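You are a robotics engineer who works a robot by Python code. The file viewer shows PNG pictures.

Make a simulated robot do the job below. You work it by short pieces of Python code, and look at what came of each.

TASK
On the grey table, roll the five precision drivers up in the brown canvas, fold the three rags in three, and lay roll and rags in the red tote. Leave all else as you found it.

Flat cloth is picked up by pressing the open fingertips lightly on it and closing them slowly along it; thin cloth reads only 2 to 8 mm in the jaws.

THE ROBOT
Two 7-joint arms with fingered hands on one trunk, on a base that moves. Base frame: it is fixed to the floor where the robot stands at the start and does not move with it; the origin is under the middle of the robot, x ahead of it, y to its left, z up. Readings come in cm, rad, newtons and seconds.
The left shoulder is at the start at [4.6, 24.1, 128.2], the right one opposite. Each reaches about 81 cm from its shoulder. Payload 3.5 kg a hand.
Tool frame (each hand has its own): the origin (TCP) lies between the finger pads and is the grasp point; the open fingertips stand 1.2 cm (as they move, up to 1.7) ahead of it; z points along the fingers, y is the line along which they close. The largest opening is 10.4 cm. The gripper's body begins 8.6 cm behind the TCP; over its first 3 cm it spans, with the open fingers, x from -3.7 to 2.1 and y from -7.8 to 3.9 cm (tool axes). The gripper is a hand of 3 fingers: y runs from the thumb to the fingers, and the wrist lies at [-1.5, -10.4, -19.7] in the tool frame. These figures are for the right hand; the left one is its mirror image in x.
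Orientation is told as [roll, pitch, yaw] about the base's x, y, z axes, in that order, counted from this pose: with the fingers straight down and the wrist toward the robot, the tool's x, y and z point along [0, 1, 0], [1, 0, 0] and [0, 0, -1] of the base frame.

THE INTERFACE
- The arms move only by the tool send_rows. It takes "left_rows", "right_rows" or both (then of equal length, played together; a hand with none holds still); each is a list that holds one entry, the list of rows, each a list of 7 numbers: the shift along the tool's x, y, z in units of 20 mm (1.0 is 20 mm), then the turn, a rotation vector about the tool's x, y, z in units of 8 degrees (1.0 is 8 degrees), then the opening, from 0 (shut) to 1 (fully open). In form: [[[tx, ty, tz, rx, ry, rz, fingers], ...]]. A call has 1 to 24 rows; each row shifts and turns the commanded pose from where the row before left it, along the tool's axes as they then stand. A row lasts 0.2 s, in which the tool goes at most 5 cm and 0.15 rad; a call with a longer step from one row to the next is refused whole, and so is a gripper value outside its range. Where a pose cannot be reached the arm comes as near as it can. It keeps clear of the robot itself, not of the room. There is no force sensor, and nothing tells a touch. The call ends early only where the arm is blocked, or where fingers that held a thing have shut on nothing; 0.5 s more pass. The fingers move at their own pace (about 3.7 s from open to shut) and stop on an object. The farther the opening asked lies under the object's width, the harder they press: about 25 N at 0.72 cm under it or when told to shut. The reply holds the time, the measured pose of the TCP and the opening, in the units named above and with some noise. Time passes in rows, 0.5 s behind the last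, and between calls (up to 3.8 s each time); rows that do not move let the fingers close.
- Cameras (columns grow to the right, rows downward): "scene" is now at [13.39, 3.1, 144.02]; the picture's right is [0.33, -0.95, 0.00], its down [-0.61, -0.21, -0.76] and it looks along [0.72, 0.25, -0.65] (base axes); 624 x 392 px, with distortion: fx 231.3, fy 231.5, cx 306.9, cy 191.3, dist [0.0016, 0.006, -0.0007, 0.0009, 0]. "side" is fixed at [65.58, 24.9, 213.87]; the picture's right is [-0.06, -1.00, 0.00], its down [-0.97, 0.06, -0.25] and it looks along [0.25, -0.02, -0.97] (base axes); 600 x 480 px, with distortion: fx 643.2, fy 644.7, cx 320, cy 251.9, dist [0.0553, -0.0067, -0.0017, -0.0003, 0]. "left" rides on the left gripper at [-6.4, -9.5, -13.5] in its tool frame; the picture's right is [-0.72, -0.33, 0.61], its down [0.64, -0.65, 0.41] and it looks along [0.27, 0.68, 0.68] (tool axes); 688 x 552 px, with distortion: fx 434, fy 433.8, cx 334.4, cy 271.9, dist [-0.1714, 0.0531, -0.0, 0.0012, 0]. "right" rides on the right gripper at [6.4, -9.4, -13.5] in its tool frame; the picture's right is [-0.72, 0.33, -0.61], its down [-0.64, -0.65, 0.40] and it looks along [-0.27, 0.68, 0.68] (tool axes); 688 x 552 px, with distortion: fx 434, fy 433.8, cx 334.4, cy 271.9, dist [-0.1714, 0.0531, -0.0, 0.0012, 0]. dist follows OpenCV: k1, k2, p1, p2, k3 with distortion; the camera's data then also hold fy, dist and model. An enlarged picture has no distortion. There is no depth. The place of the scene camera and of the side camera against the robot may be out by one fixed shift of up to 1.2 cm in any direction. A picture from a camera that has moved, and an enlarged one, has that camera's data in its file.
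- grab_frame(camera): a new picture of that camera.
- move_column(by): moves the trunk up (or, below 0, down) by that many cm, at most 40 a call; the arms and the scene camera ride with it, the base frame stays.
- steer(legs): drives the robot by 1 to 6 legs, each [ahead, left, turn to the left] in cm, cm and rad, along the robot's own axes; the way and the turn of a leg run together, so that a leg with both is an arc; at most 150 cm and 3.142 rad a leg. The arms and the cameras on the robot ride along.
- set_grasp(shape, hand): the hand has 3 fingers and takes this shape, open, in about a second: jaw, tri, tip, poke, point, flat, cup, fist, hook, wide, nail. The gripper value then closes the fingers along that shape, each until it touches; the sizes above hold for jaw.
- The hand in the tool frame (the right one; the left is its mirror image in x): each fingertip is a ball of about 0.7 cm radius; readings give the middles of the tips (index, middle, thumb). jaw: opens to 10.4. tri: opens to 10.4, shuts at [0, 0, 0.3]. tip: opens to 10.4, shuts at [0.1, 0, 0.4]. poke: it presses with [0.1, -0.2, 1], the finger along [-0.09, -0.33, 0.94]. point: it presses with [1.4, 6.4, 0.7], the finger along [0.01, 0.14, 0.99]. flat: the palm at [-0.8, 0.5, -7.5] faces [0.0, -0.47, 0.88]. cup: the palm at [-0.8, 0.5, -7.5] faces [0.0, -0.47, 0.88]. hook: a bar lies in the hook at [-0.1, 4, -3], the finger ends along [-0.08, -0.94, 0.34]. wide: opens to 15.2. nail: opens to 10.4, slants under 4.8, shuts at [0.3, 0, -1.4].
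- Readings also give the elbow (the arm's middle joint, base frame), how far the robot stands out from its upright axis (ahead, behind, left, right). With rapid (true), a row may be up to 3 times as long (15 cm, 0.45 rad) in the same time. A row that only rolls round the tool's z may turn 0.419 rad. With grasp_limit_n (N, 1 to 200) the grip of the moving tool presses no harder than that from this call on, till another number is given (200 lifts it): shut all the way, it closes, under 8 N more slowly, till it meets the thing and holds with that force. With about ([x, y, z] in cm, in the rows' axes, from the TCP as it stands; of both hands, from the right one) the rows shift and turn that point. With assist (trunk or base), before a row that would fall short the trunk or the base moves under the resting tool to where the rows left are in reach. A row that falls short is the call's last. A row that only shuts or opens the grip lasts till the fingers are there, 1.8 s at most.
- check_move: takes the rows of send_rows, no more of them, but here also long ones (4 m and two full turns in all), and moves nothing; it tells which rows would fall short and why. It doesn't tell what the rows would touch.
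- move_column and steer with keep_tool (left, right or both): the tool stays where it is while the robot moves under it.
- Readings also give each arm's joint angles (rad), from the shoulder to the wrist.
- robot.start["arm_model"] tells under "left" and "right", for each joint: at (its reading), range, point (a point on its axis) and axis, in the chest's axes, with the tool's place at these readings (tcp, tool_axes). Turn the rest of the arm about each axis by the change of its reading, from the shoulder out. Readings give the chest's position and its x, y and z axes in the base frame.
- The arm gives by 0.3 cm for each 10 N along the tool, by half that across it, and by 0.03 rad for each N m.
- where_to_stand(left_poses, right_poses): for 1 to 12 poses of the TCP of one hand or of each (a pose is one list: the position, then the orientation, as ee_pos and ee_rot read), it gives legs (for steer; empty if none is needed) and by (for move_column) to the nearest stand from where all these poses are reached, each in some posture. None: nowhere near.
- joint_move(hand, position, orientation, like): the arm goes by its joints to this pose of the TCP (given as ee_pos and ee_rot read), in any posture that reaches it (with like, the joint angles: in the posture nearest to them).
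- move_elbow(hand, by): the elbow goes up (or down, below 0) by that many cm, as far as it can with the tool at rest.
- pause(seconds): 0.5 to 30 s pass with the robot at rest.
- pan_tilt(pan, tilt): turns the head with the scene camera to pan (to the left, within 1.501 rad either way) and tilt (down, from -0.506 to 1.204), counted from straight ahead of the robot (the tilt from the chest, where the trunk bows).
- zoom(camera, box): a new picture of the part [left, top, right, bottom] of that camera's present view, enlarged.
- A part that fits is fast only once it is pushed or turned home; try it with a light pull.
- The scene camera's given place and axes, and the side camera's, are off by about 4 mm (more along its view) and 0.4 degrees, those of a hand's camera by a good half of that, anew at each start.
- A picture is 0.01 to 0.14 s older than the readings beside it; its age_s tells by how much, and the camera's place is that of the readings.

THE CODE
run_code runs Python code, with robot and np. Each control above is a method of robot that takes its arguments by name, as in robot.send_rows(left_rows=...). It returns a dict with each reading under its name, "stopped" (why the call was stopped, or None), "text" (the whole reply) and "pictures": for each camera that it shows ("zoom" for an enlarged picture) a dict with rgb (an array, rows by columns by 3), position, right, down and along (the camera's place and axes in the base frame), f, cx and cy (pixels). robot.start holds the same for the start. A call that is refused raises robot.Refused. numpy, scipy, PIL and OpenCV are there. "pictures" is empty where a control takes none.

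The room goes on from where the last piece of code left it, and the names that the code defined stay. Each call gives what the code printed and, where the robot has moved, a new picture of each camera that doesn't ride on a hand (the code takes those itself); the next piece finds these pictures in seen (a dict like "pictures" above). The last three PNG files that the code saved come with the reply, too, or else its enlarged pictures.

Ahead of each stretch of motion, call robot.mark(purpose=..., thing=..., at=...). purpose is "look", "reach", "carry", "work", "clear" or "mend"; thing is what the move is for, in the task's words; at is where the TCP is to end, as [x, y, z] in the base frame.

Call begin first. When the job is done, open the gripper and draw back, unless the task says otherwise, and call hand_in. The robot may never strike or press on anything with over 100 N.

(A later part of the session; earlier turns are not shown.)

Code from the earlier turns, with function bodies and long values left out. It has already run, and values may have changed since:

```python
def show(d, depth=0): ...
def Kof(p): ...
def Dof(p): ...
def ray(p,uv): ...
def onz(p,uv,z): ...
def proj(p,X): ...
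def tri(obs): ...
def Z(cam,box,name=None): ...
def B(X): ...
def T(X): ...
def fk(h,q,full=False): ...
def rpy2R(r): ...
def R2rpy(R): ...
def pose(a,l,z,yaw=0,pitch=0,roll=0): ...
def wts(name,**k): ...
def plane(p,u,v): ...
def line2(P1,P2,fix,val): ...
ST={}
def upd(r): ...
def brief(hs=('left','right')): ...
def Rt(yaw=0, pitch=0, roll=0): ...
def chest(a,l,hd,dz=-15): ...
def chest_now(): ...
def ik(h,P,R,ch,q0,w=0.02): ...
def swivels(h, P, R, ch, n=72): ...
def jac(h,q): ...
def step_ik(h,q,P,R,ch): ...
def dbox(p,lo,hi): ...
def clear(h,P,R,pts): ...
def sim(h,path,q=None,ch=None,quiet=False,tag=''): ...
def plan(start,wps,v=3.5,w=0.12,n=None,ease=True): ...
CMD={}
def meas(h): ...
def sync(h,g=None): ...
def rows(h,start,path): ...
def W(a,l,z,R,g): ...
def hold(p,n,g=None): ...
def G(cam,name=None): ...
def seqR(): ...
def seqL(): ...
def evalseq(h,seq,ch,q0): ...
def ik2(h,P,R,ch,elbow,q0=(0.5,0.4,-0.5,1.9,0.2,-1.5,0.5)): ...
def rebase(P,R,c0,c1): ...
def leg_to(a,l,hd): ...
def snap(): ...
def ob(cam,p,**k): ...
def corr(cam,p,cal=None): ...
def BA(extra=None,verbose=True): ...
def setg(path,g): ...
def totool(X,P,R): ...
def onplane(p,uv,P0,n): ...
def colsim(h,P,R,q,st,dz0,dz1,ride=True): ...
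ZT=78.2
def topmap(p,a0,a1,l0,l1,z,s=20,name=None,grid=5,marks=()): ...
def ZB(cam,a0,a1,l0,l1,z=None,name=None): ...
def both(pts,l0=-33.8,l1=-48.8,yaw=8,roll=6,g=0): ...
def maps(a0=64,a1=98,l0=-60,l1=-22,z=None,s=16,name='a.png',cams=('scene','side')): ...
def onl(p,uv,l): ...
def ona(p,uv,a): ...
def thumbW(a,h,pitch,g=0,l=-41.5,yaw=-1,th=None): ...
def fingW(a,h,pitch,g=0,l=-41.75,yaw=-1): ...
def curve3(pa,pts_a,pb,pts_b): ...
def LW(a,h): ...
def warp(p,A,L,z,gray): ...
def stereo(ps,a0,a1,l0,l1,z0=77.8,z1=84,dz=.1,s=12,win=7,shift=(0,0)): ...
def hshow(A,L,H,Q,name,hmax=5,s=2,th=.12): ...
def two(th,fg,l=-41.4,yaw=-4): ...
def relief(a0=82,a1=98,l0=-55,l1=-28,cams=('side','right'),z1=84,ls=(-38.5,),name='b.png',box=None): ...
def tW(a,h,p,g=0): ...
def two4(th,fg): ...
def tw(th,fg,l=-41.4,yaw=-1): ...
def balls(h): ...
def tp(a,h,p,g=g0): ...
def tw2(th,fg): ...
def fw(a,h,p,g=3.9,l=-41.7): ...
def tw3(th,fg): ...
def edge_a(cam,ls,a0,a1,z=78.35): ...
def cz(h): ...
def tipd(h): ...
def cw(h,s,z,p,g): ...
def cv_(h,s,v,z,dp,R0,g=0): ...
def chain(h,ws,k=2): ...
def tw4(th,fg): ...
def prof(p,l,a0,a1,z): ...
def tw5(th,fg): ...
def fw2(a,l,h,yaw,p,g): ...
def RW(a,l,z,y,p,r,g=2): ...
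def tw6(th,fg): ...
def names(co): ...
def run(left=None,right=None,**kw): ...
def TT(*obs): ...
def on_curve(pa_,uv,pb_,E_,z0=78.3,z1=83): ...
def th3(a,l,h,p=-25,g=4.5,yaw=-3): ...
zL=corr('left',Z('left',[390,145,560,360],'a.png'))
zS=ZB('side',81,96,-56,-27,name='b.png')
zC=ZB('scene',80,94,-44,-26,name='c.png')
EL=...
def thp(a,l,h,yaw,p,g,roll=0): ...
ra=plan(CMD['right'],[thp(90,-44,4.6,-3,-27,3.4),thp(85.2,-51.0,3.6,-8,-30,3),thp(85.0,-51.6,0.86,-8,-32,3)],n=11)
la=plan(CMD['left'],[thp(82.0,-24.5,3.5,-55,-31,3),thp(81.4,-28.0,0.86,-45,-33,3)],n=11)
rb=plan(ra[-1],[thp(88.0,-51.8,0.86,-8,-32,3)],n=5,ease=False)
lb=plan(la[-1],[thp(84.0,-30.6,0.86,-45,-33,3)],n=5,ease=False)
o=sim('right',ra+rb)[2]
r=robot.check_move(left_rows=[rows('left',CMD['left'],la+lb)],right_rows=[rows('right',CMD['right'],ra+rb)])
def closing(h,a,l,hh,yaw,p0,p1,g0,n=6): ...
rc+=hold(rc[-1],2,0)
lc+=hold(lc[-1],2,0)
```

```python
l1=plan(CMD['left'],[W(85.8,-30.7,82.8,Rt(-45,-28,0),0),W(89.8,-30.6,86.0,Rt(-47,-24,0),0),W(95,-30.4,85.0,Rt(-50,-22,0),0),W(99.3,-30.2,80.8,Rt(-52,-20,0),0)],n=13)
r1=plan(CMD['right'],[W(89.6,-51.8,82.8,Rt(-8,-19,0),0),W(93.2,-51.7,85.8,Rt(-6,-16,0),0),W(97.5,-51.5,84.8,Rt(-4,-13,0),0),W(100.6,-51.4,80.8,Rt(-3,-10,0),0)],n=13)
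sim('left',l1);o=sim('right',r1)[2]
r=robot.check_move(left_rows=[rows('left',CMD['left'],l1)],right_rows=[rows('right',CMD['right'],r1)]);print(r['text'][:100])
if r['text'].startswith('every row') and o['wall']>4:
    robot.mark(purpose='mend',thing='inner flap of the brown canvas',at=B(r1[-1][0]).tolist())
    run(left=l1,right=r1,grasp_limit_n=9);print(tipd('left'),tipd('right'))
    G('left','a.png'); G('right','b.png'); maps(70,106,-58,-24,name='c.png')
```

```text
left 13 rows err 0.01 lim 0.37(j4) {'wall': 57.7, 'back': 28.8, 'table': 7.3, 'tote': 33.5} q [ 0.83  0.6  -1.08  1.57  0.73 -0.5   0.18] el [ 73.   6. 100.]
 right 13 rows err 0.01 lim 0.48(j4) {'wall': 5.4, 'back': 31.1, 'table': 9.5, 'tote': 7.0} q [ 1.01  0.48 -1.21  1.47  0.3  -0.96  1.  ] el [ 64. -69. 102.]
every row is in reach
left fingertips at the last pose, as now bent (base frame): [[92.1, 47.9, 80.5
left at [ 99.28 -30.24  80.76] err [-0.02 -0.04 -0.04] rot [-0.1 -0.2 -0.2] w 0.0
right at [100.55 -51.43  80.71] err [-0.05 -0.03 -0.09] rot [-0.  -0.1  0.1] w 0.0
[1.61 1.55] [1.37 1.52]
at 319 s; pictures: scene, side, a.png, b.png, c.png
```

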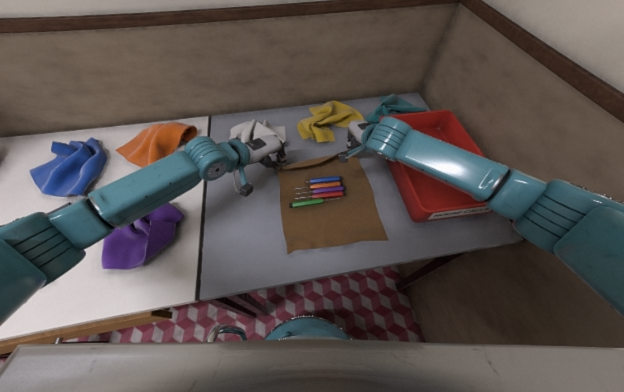

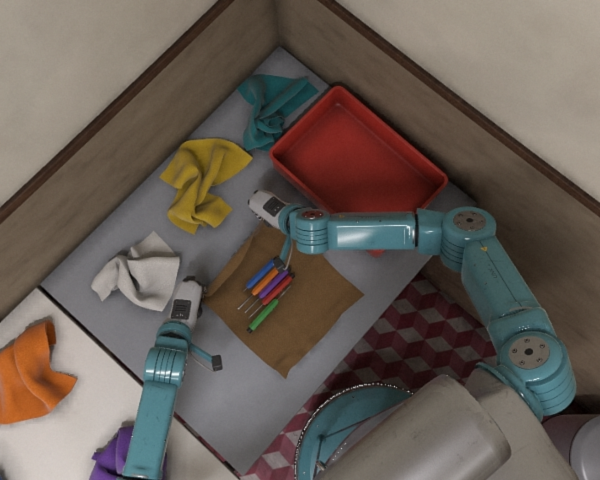

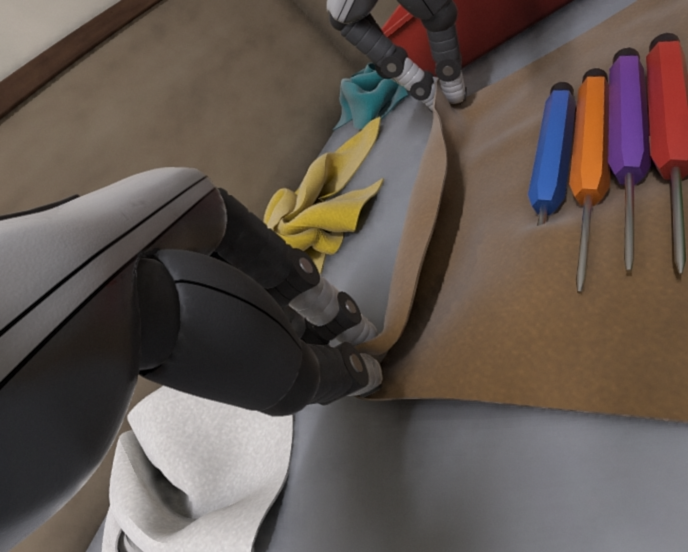

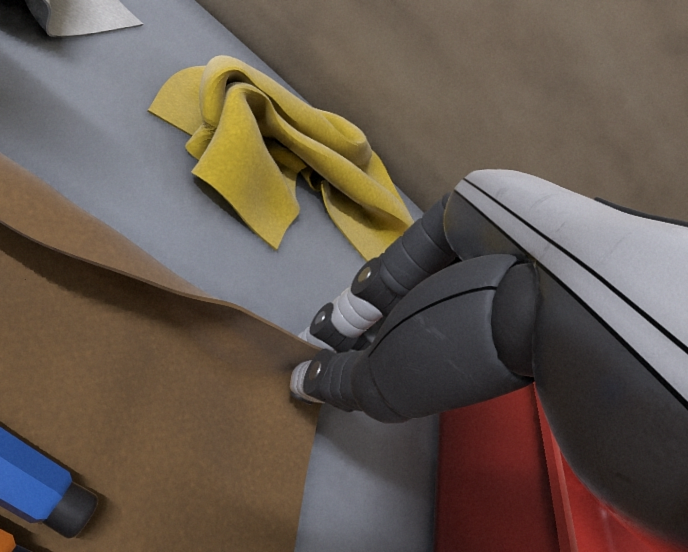

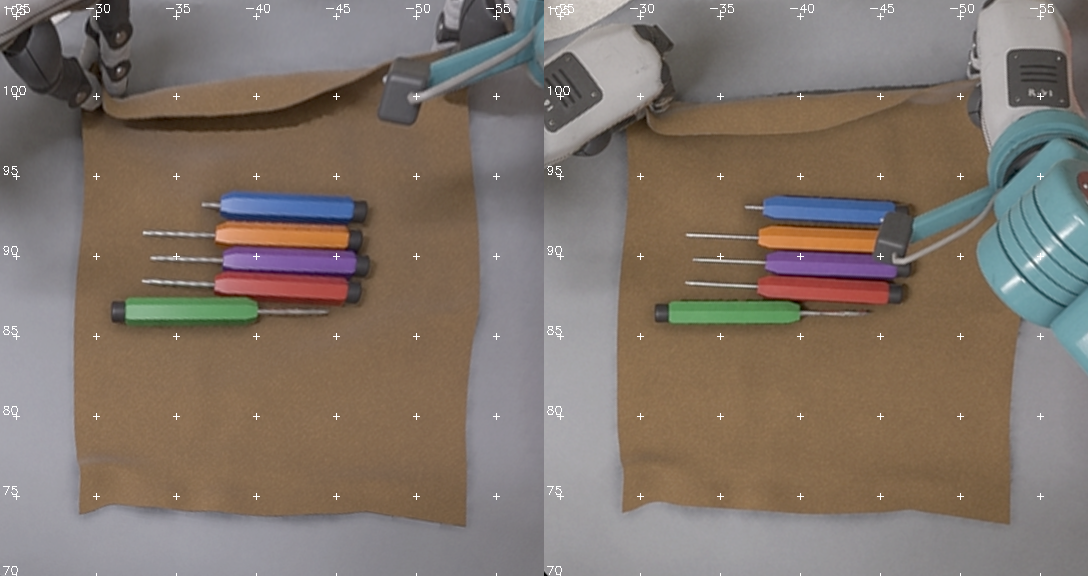

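```python
maps(82,98,-50,-28,z=79.1,s=27,name='a.png')
```

```text
at 319 s; pictures: a.png
```

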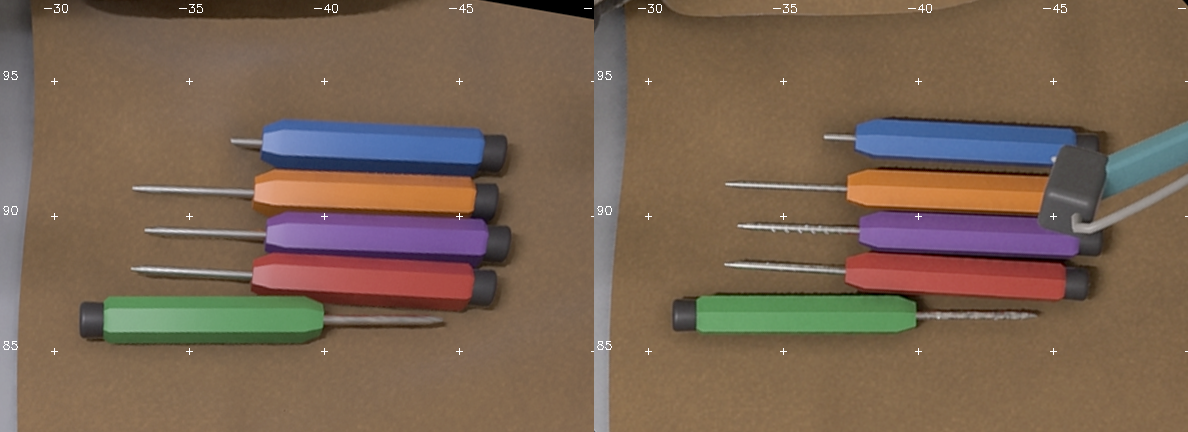

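```python
def tw7(th,fg): return two(th,fg,l=-42.3,yaw=-2)
r0=hold(CMD['right'],1,0.8)+plan(CMD['right'],[W(100.2,-51.3,81.6,Rt(-3,-9,0),2.2),W(98.5,-49.5,85,Rt(-3,-4,0),3.6),W(93.5,-44,84.5,Rt(-2,5,0),5),tw7((88.5,3.8),(95.0,2.7)),tw7((88.5,2.14),(95.0,0.92))],n=13)
r0=[(p,R,min(5.15,0.8+0.56*i)) for i,(p,R,g) in enumerate(r0)]
rb=[];cur=r0[-1]
for (th,fg),k in zip([((87.9,1.72),(95.0,0.9)),((87.2,1.2),(95.0,0.9)),((86.6,0.92),(95.0,0.9))],(2,2,2)):
    rb+=plan(cur,[tw7(th,fg)],n=k,ease=False);cur=rb[-1]
o=sim('right',r0+rb)[2]
r=robot.check_move(right_rows=[rows('right',CMD['right'],r0+rb)]);print(r['text'][:100])
if r['text'].startswith('every row') and o['wall']>4:
    robot.mark(purpose='mend',thing='precision drivers',at=B(rb[-1][0]).tolist())
    run(right=r0+rb,grasp_limit_n=5);print(balls('right'),tipd('left'))
    G('left','a.png'); G('right','b.png'); maps(74,106,-58,-24,name='c.png')
```

```text
right 20 rows err 0.02 lim 0.60(j6) {'wall': 9.7, 'back': 31.1, 'table': 12.1, 'tote': 8.1} q [ 0.96  0.41 -1.31  1.74  0.3  -1.3   1.15] el [ 64. -66. 100.]
every row is in reach
right fingertips at the last pose, as now bent (base frame): [[93.9, 34.8, 79.
right at [ 90.74 -42.21  80.21] err [-0.05  0.09  0.75] rot [0.3 1.5 0.4] w 7.36
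[[94.95, -41.72, 1.62], [94.91, -43.41, 1.48], [85.76, -42.05, 1.86]] [1.61 1.55]
at 326 s; pictures: scene, side, a.png, b.png, c.png
```

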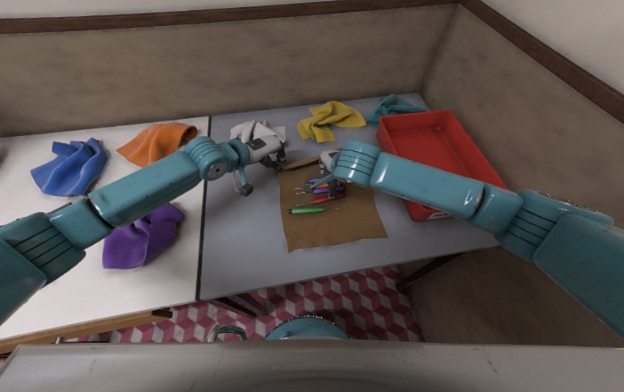

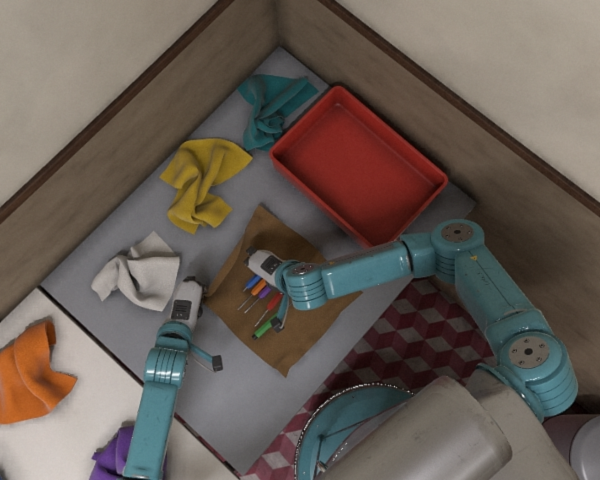

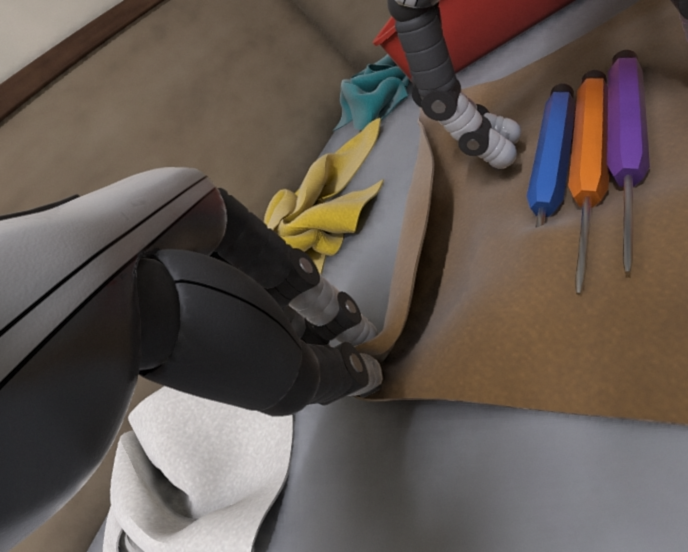

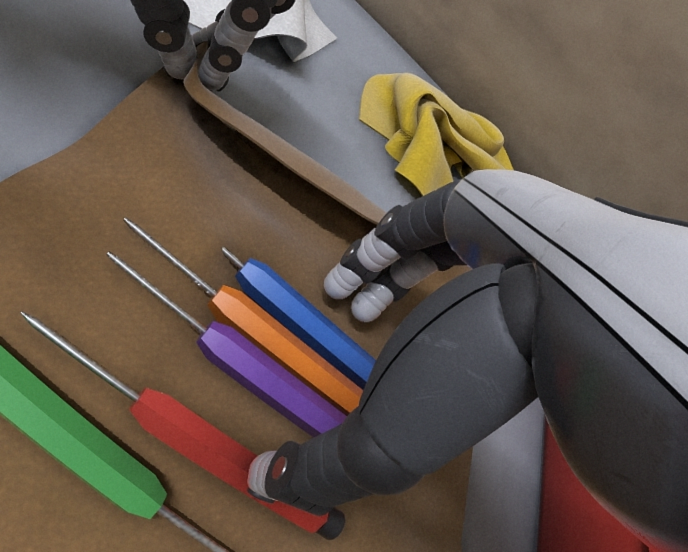

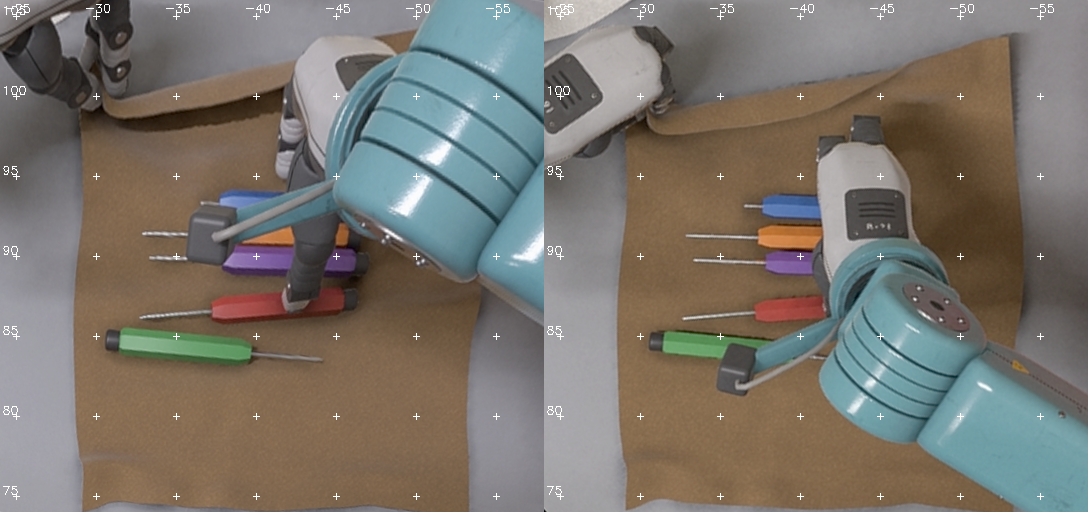

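```python
rb=[];cur=CMD['right']
for (th,fg),k in zip([((86.5,2.5),(95.1,1.9)),((87.6,2.45),(95.4,1.5)),((87.65,1.5),(95.5,0.95)),((88.35,0.98),(95.5,0.88))],(2,2,2,3)):
    rb+=plan(cur,[tw7(th,fg)],n=k,ease=False);cur=rb[-1]
print([round(float(x[2]),1) for x in rb])
run(right=rb,grasp_limit_n=4);print(balls('right'))
G('left','a.png'); G('right','b.png')
```

```text
[7.1, 7.2, 6.8, 6.4, 6.4, 6.4, 6.2, 5.9, 5.7]
right at [ 91.8  -42.36  79.43] err [-0.12 -0.06 -0.05] rot [0.1 0.2 0.3] w 5.62
[[95.41, -41.84, 0.74], [95.37, -43.56, 0.75], [88.23, -42.23, 1.0]]
at 329 s; pictures: scene, side, a.png, b.png
```

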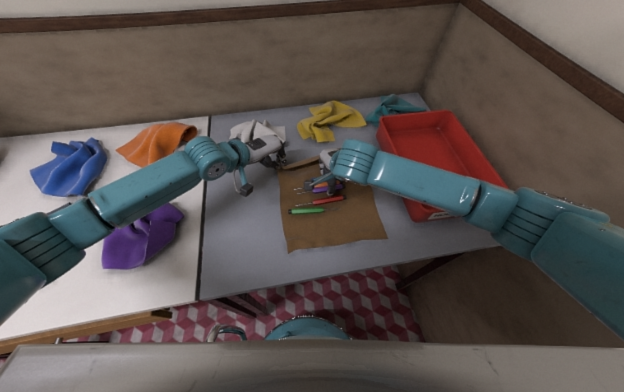

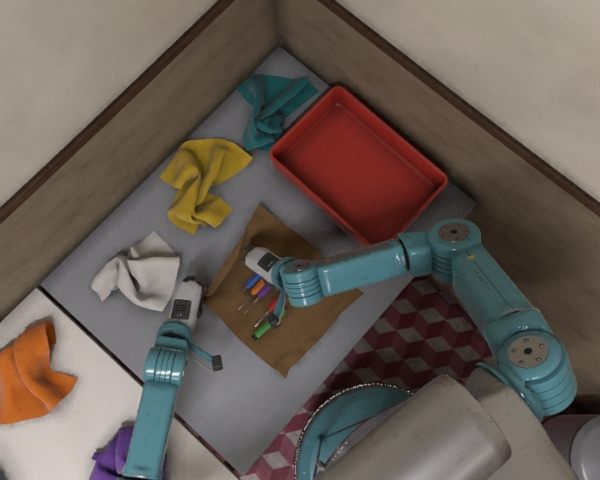

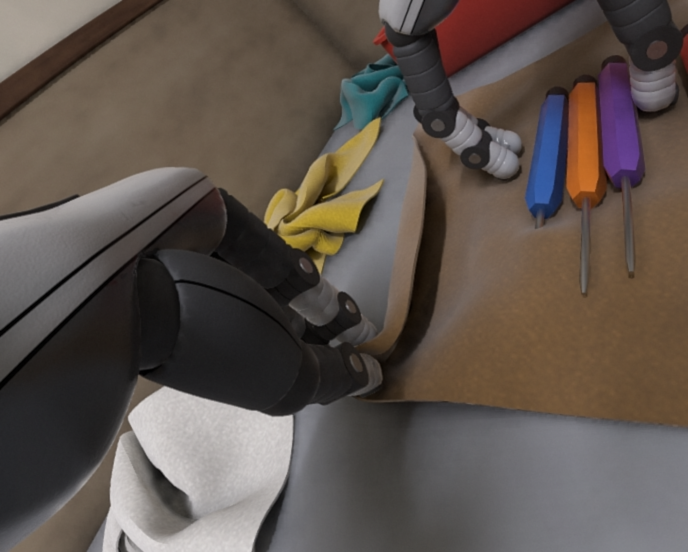

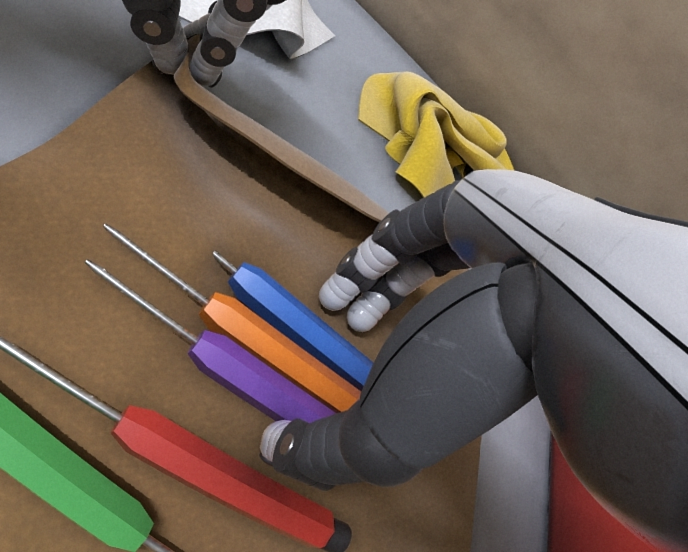

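```python
rb=plan(CMD['right'],[tw7((88.55,0.9),(94.4,0.93)),tw7((88.8,0.9),(94.1,0.93))],n=5,ease=False)
rb+=hold(rb[-1],2)
print([round(float(x[2]),1) for x in rb])
run(right=rb,grasp_limit_n=4);print(balls('right'))
Z('left',[420,0,688,310],'a.png'); G('right','b.png')
```

```text
[5.2, 4.7, 4.3, 4.1, 3.9, 3.9, 3.9]
right at [ 91.34 -42.39  79.35] err [-0.11 -0.09 -0.11] rot [-0.2  0.3  0.3] w 3.96
[[94.01, -41.84, 0.78], [93.95, -43.54, 0.8], [88.49, -42.36, 0.8]]
at 331 s; pictures: scene, side, a.png, b.png
```

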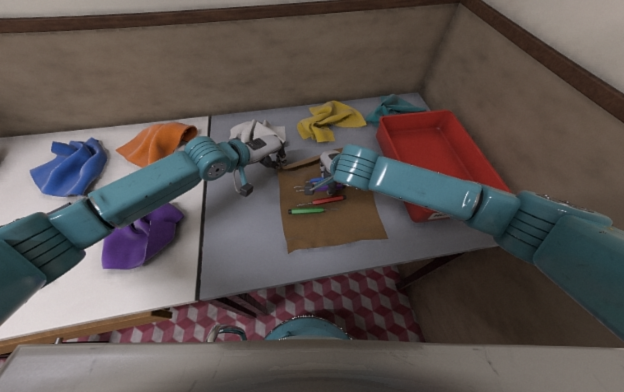

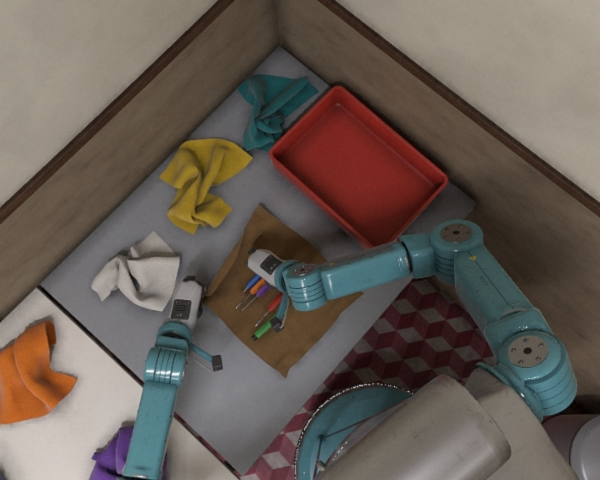

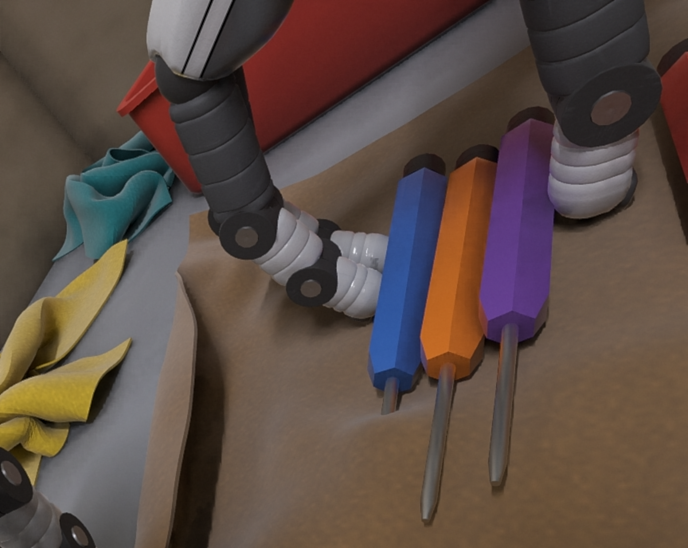

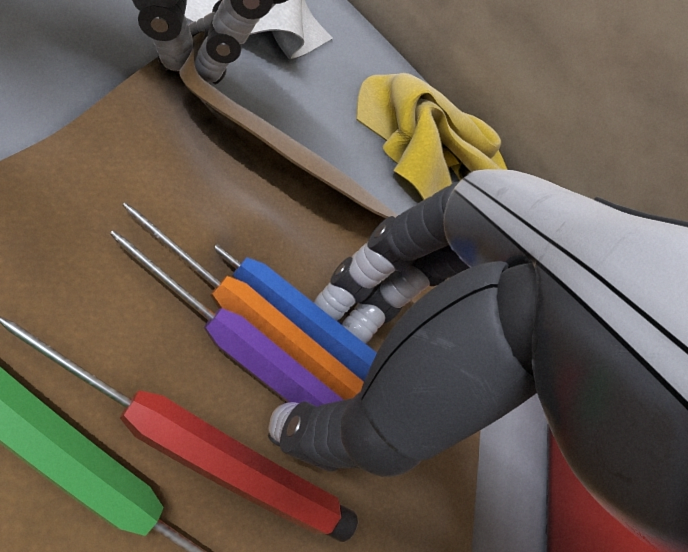

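```python
Pc,Rc,_=CMD['right']
rb=plan(CMD['right'],[(Pc+[0,-.1,.35],Rc,3.6)],n=2,ease=False)
rb+=plan(rb[-1],[(Pc+[-.1,-4.3,.4],Rc,3.6)],n=7,ease=False)
robot.mark(purpose='mend',thing='precision drivers',at=B(Pc+[1.2,-5,0]).tolist())
run(right=rb,grasp_limit_n=4);print(balls('right'))
Z('left',[420,0,688,310],'a.png'); G('right','b.png'); maps(74,106,-58,-24,name='c.png')
```

```text
right at [ 91.35 -46.69  79.8 ] err [ 0.01 -0.09 -0.06] rot [-0.2  0.3  0.3] w 3.74
[[93.86, -46.18, 1.24], [93.85, -47.91, 1.17], [88.61, -46.63, 1.26]]
at 333 s; pictures: scene, side, a.png, b.png, c.png
```

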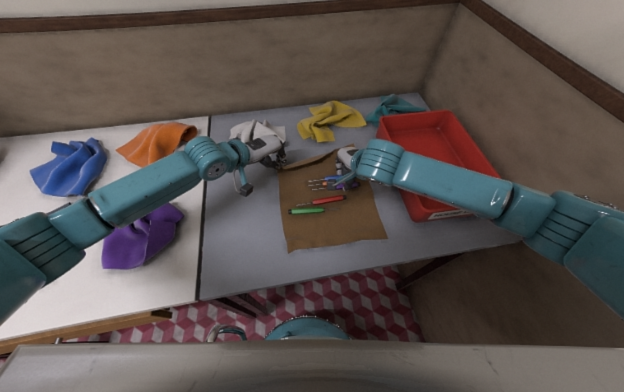

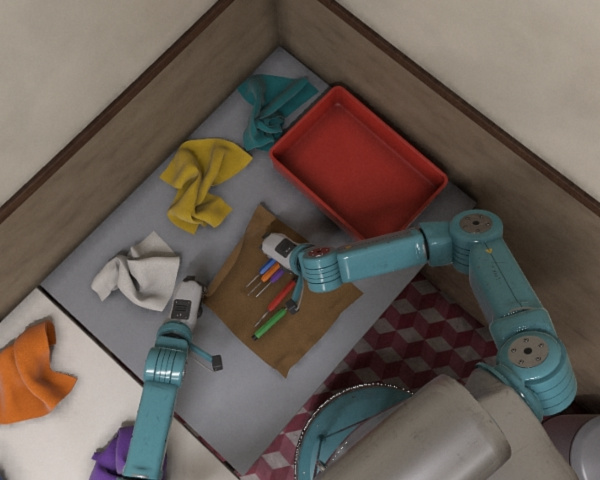

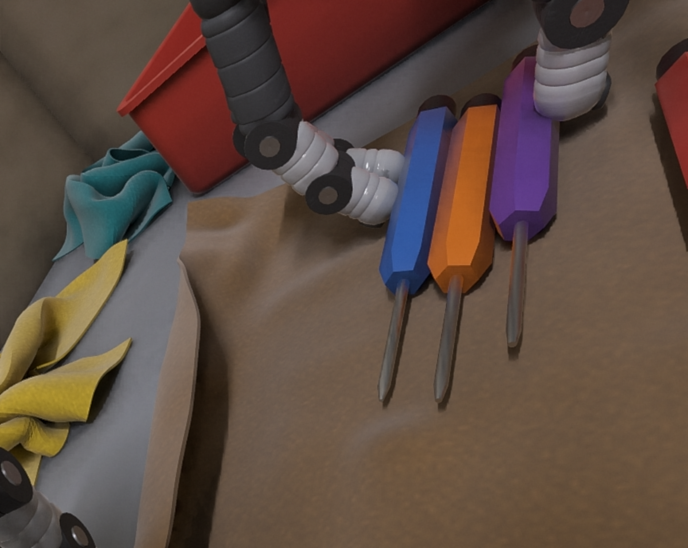

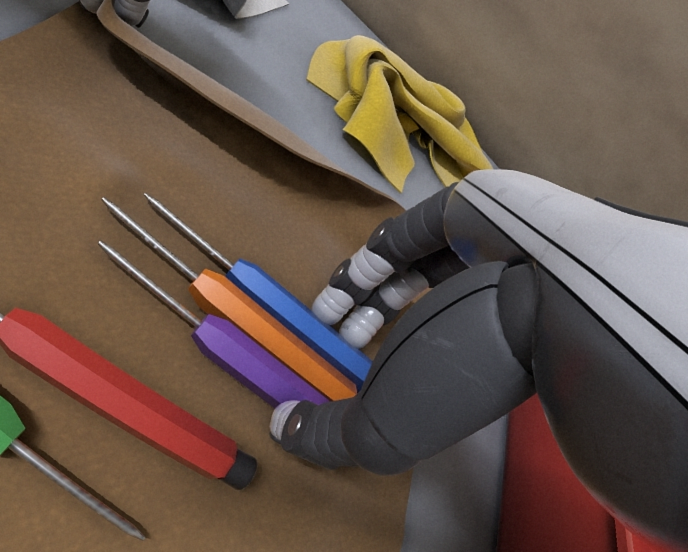

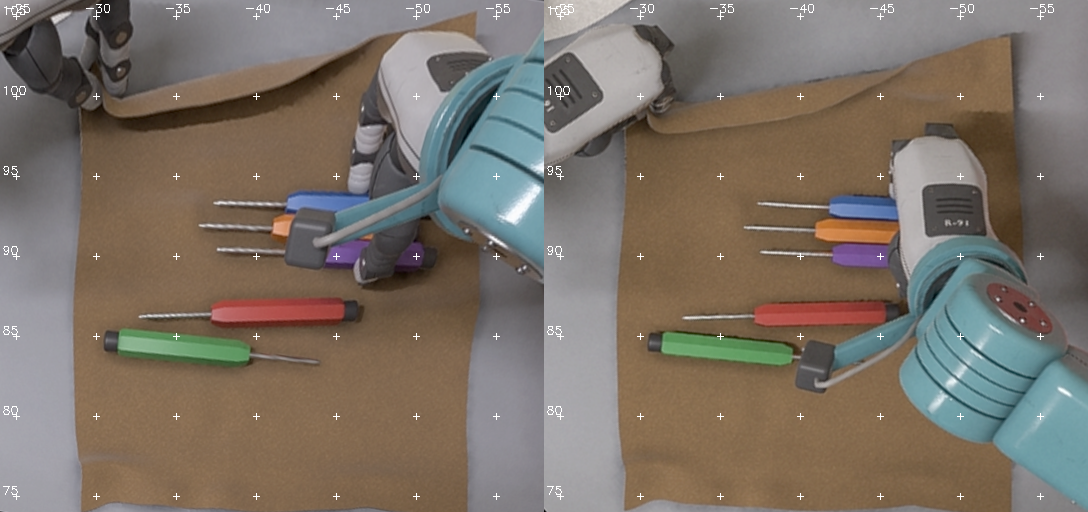

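```python
Pc,Rc,_=CMD['right']
Rn=Rt(0,0,0)
ra=plan(CMD['right'],[W(92.7,-47.25,79.8,Rn,3.6),W(92.7,-47.3,79.48,Rn,3.6)],n=5)
ra+=[W(92.7,-47.3,79.5,Rn,4.3),W(92.7,-47.3,79.55,Rn,4.9),W(92.7,-47.3,79.9,Rn,5.2)]
rb=plan(ra[-1],[W(92.2,-46.8,82.0,Rn,5.2),W(88,-42.5,82.6,Rt(1.5,0,0),3.4),W(86.45,-41.1,81.4,Rt(1.5,-1,0),2.7)],n=9)
o=sim('right',ra+rb)[2]
run(right=ra+rb,grasp_limit_n=4);print(balls('right'))
G('left','a.png'); pR=corr('right',G('right','b.png')); maps(80,100,-56,-27,z=79.1,s=20,name='c.png')
```

```text
right 17 rows err 0.02 lim 0.57(j4) {'wall': 9.0, 'back': 36.4, 'table': 12.6, 'tote': 10.3} q [ 0.94  0.47 -1.34  1.95  0.28 -1.4   1.18] el [ 63. -68. 100.]
right at [ 86.44 -41.22  81.3 ] err [-0.01 -0.12 -0.1 ] rot [-0.1 -0.   0.1] w 2.96
[[88.48, -40.62, 2.75], [88.59, -42.27, 2.8], [84.2, -41.21, 2.72]]
at 337 s; pictures: scene, side, a.png, b.png, c.png
```

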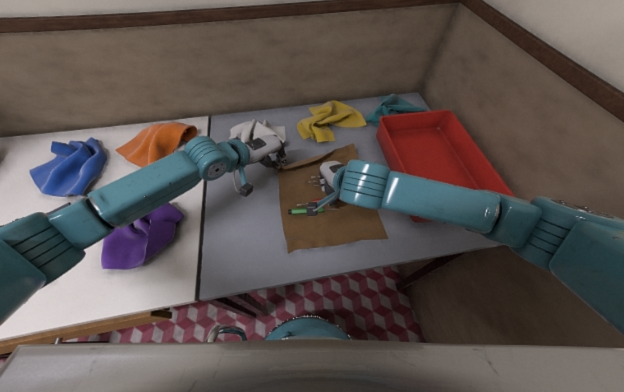

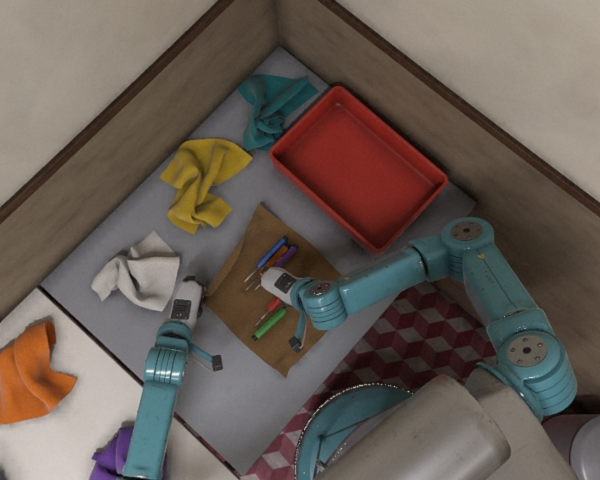

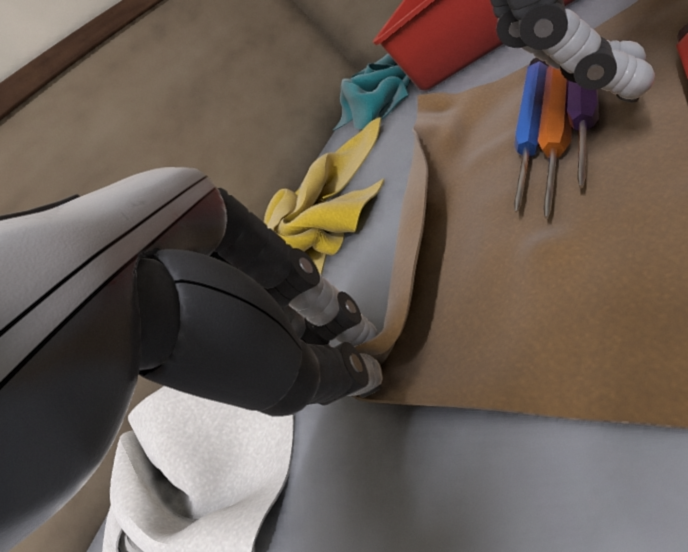

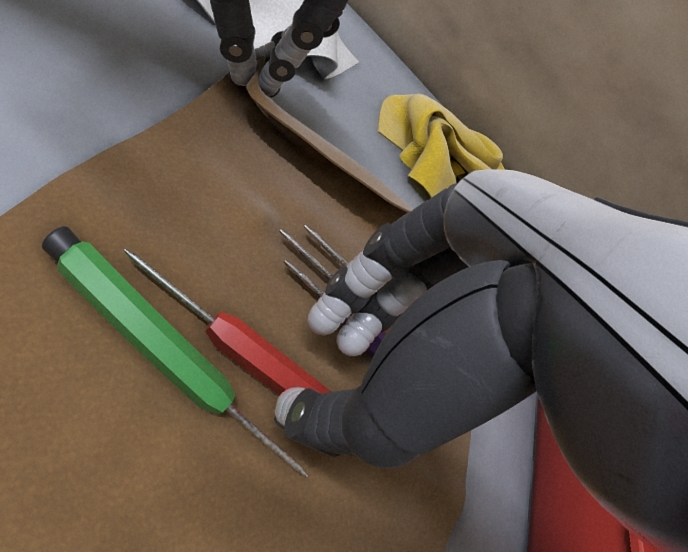

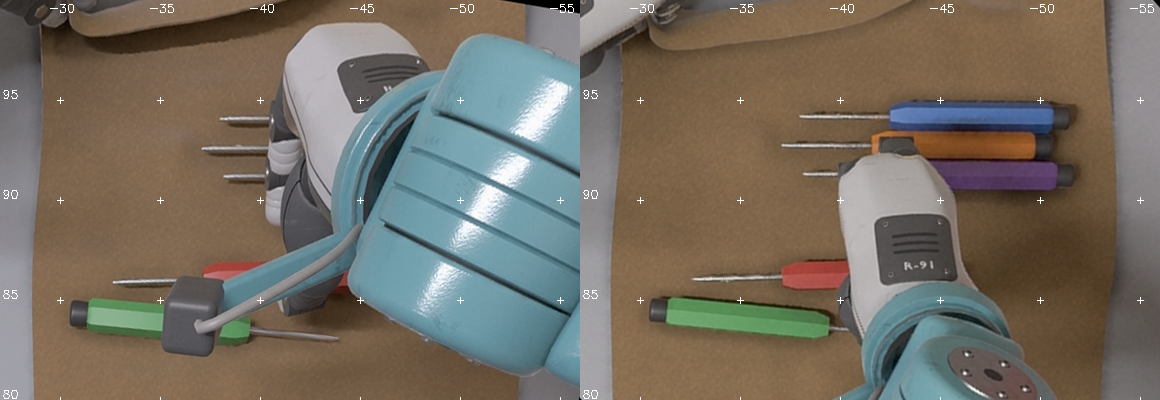

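```python
Rr=Rt(1.5,-1,0)
ra=plan(CMD['right'],[W(86.38,-41.0,79.5,Rr,2.4)],n=4)
ra+=[W(86.38,-41.0,79.5,Rr,g) for g in (1.9,1.4,0.9,0.9,0.9)]
rb=plan(ra[-1],[W(86.6,-40.9,81.6,Rr,0.9)],n=3,ease=False)
robot.mark(purpose='mend',thing='red precision driver',at=B([93.4,-38.3,80.2]).tolist())
run(right=ra+rb,grasp_limit_n=6);print(balls('right'),ST['right_grip_width'])
pR=corr('right',G('right','b.png')); maps(80,100,-56,-27,z=81.2,s=20,name='c.png')
```

```text
right at [ 86.61 -41.03  81.47] err [ 0.01 -0.13 -0.13] rot [-0.1 -0.   0.1] w 1.07
[[87.58, -40.49, 2.91], [87.96, -42.14, 2.87], [85.59, -41.07, 3.02]] 1.07
at 341 s; pictures: scene, side, b.png, c.png
```

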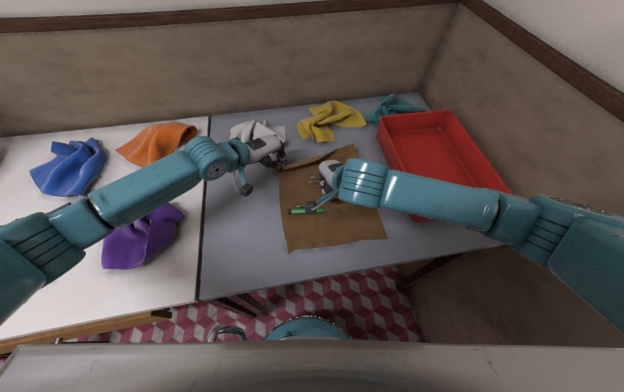

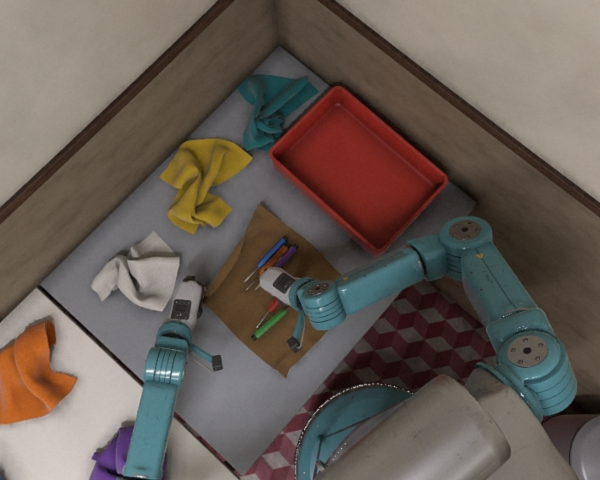

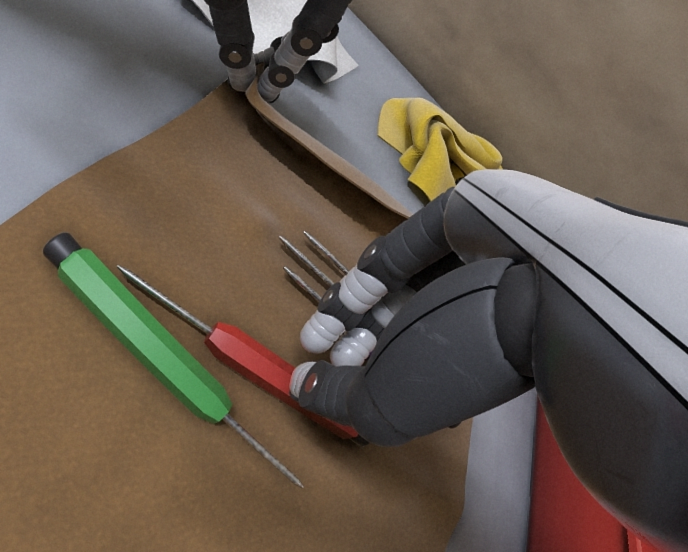

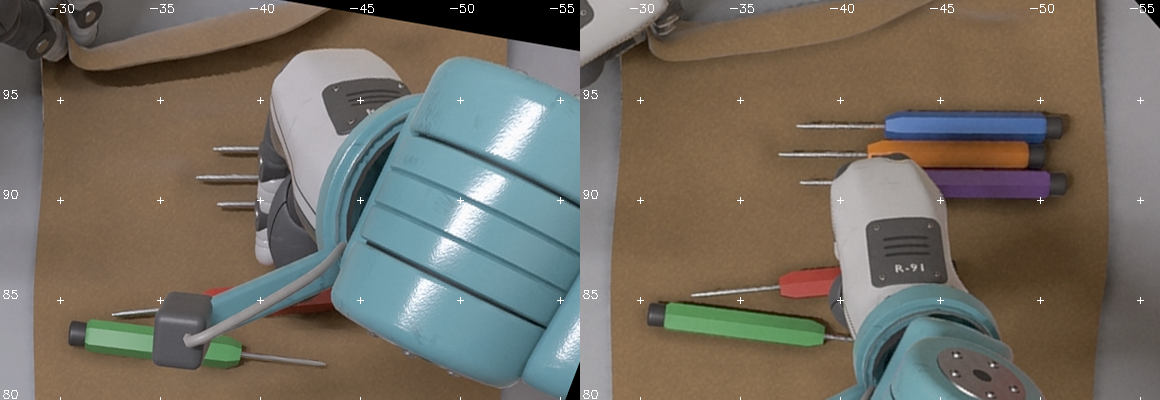

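```python
for uv in [(119,266),(209,333),(222,340),(280,377)]: print('red',(T(onz(pR,uv,79.08))).round(2))
for uv in [(62,248),(80,270),(210,400),(226,419),(302,486)]: print('green',(T(onz(pR,uv,79.08))).round(2))
```

```text
red [ 85.49 -32.74  79.08]
red [ 85.78 -37.11  79.08]
red [ 85.91 -37.72  79.08]
red [ 86.28 -40.72  79.08]
green [ 84.51 -30.83  79.08]
green [ 84.32 -31.86  79.08]
green [ 83.54 -38.63  79.08]
green [ 83.31 -39.56  79.08]
green [ 82.87 -43.77  79.08]
at 341 s; pictures: none, as the robot has not moved
```

```python
Rr=Rt(3.5,-1,0)
ra=plan(CMD['right'],[W(86.1,-40.9,81.0,Rr,2.3),W(86.08,-40.9,79.5,Rr,2.3)],n=6)
ra=[(p,R,min(2.3,0.9+.6*(i+1))) for i,(p,R,g) in enumerate(ra)]
ra+=[W(86.08,-40.9,79.5,Rr,g) for g in (1.7,1.1,0.5,0,0,0)]
rb=plan(ra[-1],[W(86.2,-40.85,81.7,Rr,0)],n=3,ease=False)
run(right=ra+rb,grasp_limit_n=7);print(balls('right'),ST['right_grip_width'])
pR=corr('right',G('right','b.png')); maps(80,100,-56,-27,z=81.2,s=20,name='c.png')
```

```text
right at [ 86.18 -40.97  81.61] err [-0.02 -0.12 -0.09] rot [-0.2 -0.1  0. ] w 1.15
[[87.25, -40.26, 3.11], [87.58, -42.02, 3.0], [85.07, -41.07, 3.18]] 1.15
at 346 s; pictures: scene, side, b.png, c.png
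```

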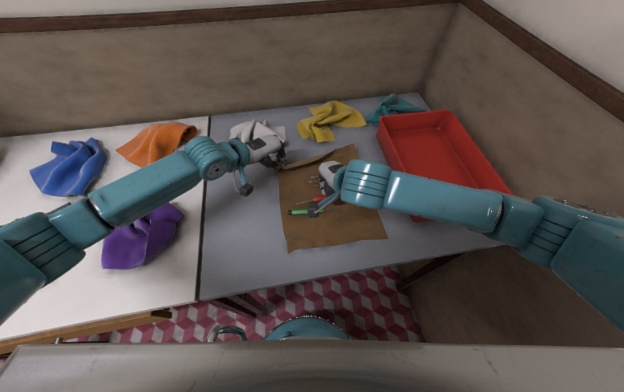

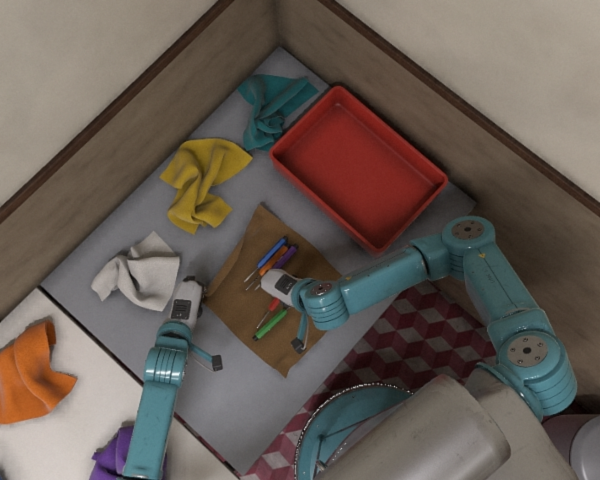

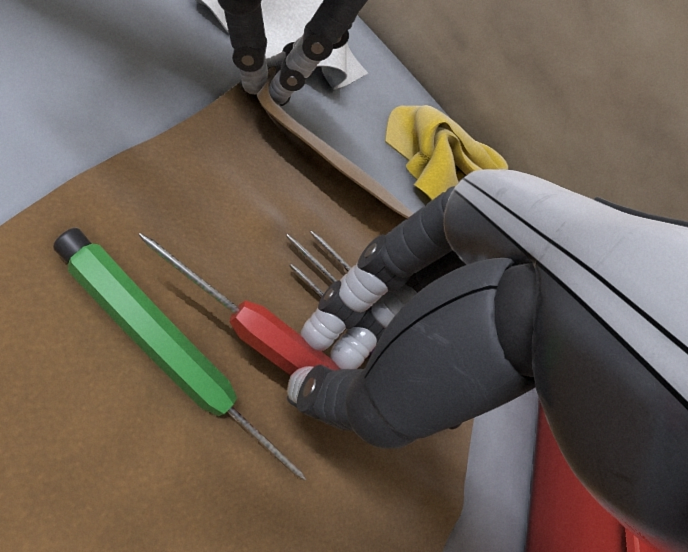

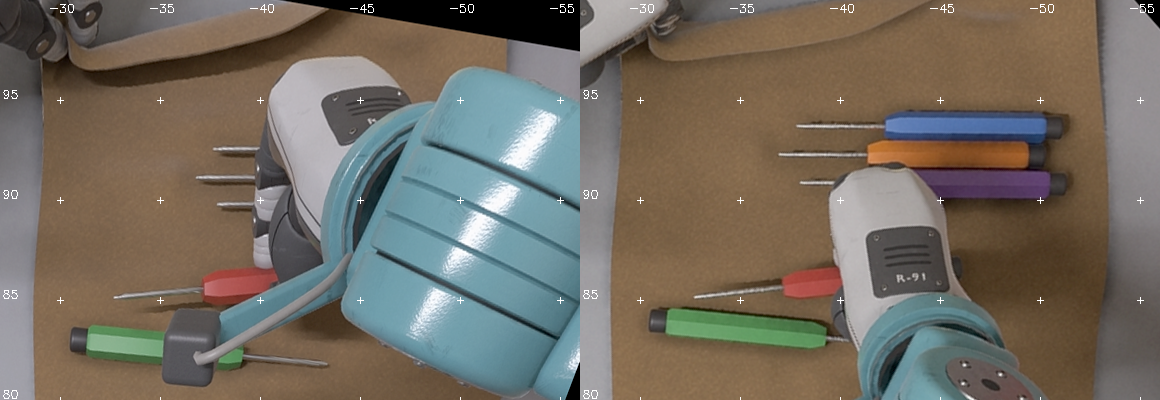

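```python
Rp=Rt(-3,-1,-5)
ra=plan(CMD['right'],[W(90,-39.2,82.3,Rt(0,-1,-2),0),W(93.5,-38.05,81.6,Rp,0),W(93.55,-38.0,80.3,Rp,0)],n=9)
pl,Rl,_=CMD['left'];print((pl+Rl@[-6.4,-9.5,-13.5]).round(1),(ra[-1][0]+Rp@[6.4,-9.4,-13.5]).round(1))
r=robot.check_move(right_rows=[rows('right',CMD['right'],ra)]);print(r['text'][:100])
if r['text'].startswith('every row'):
    run(right=ra,grasp_limit_n=7);print(balls('right'),ST['right_grip_width'])
    G('left','a.png');pR=corr('right',G('right','b.png')); maps(80,100,-56,-27,z=79.6,s=20,name='c.png')
```

```text
[ 85.9 -23.5  90.2] [ 84.3 -30.   93. ]
every row is in reach
right fingertips at the last pose, as now bent (base frame): [[93.5, 40.3, 79.
right at [ 93.51 -38.1   80.35] err [-0.04 -0.1   0.05] rot [0.1 0.1 0.2] w 1.07
[[94.5, -37.57, 1.87], [94.66, -39.3, 1.97], [92.42, -38.09, 1.88]] 1.07
at 348 s; pictures: scene, side, a.png, b.png, c.png
```

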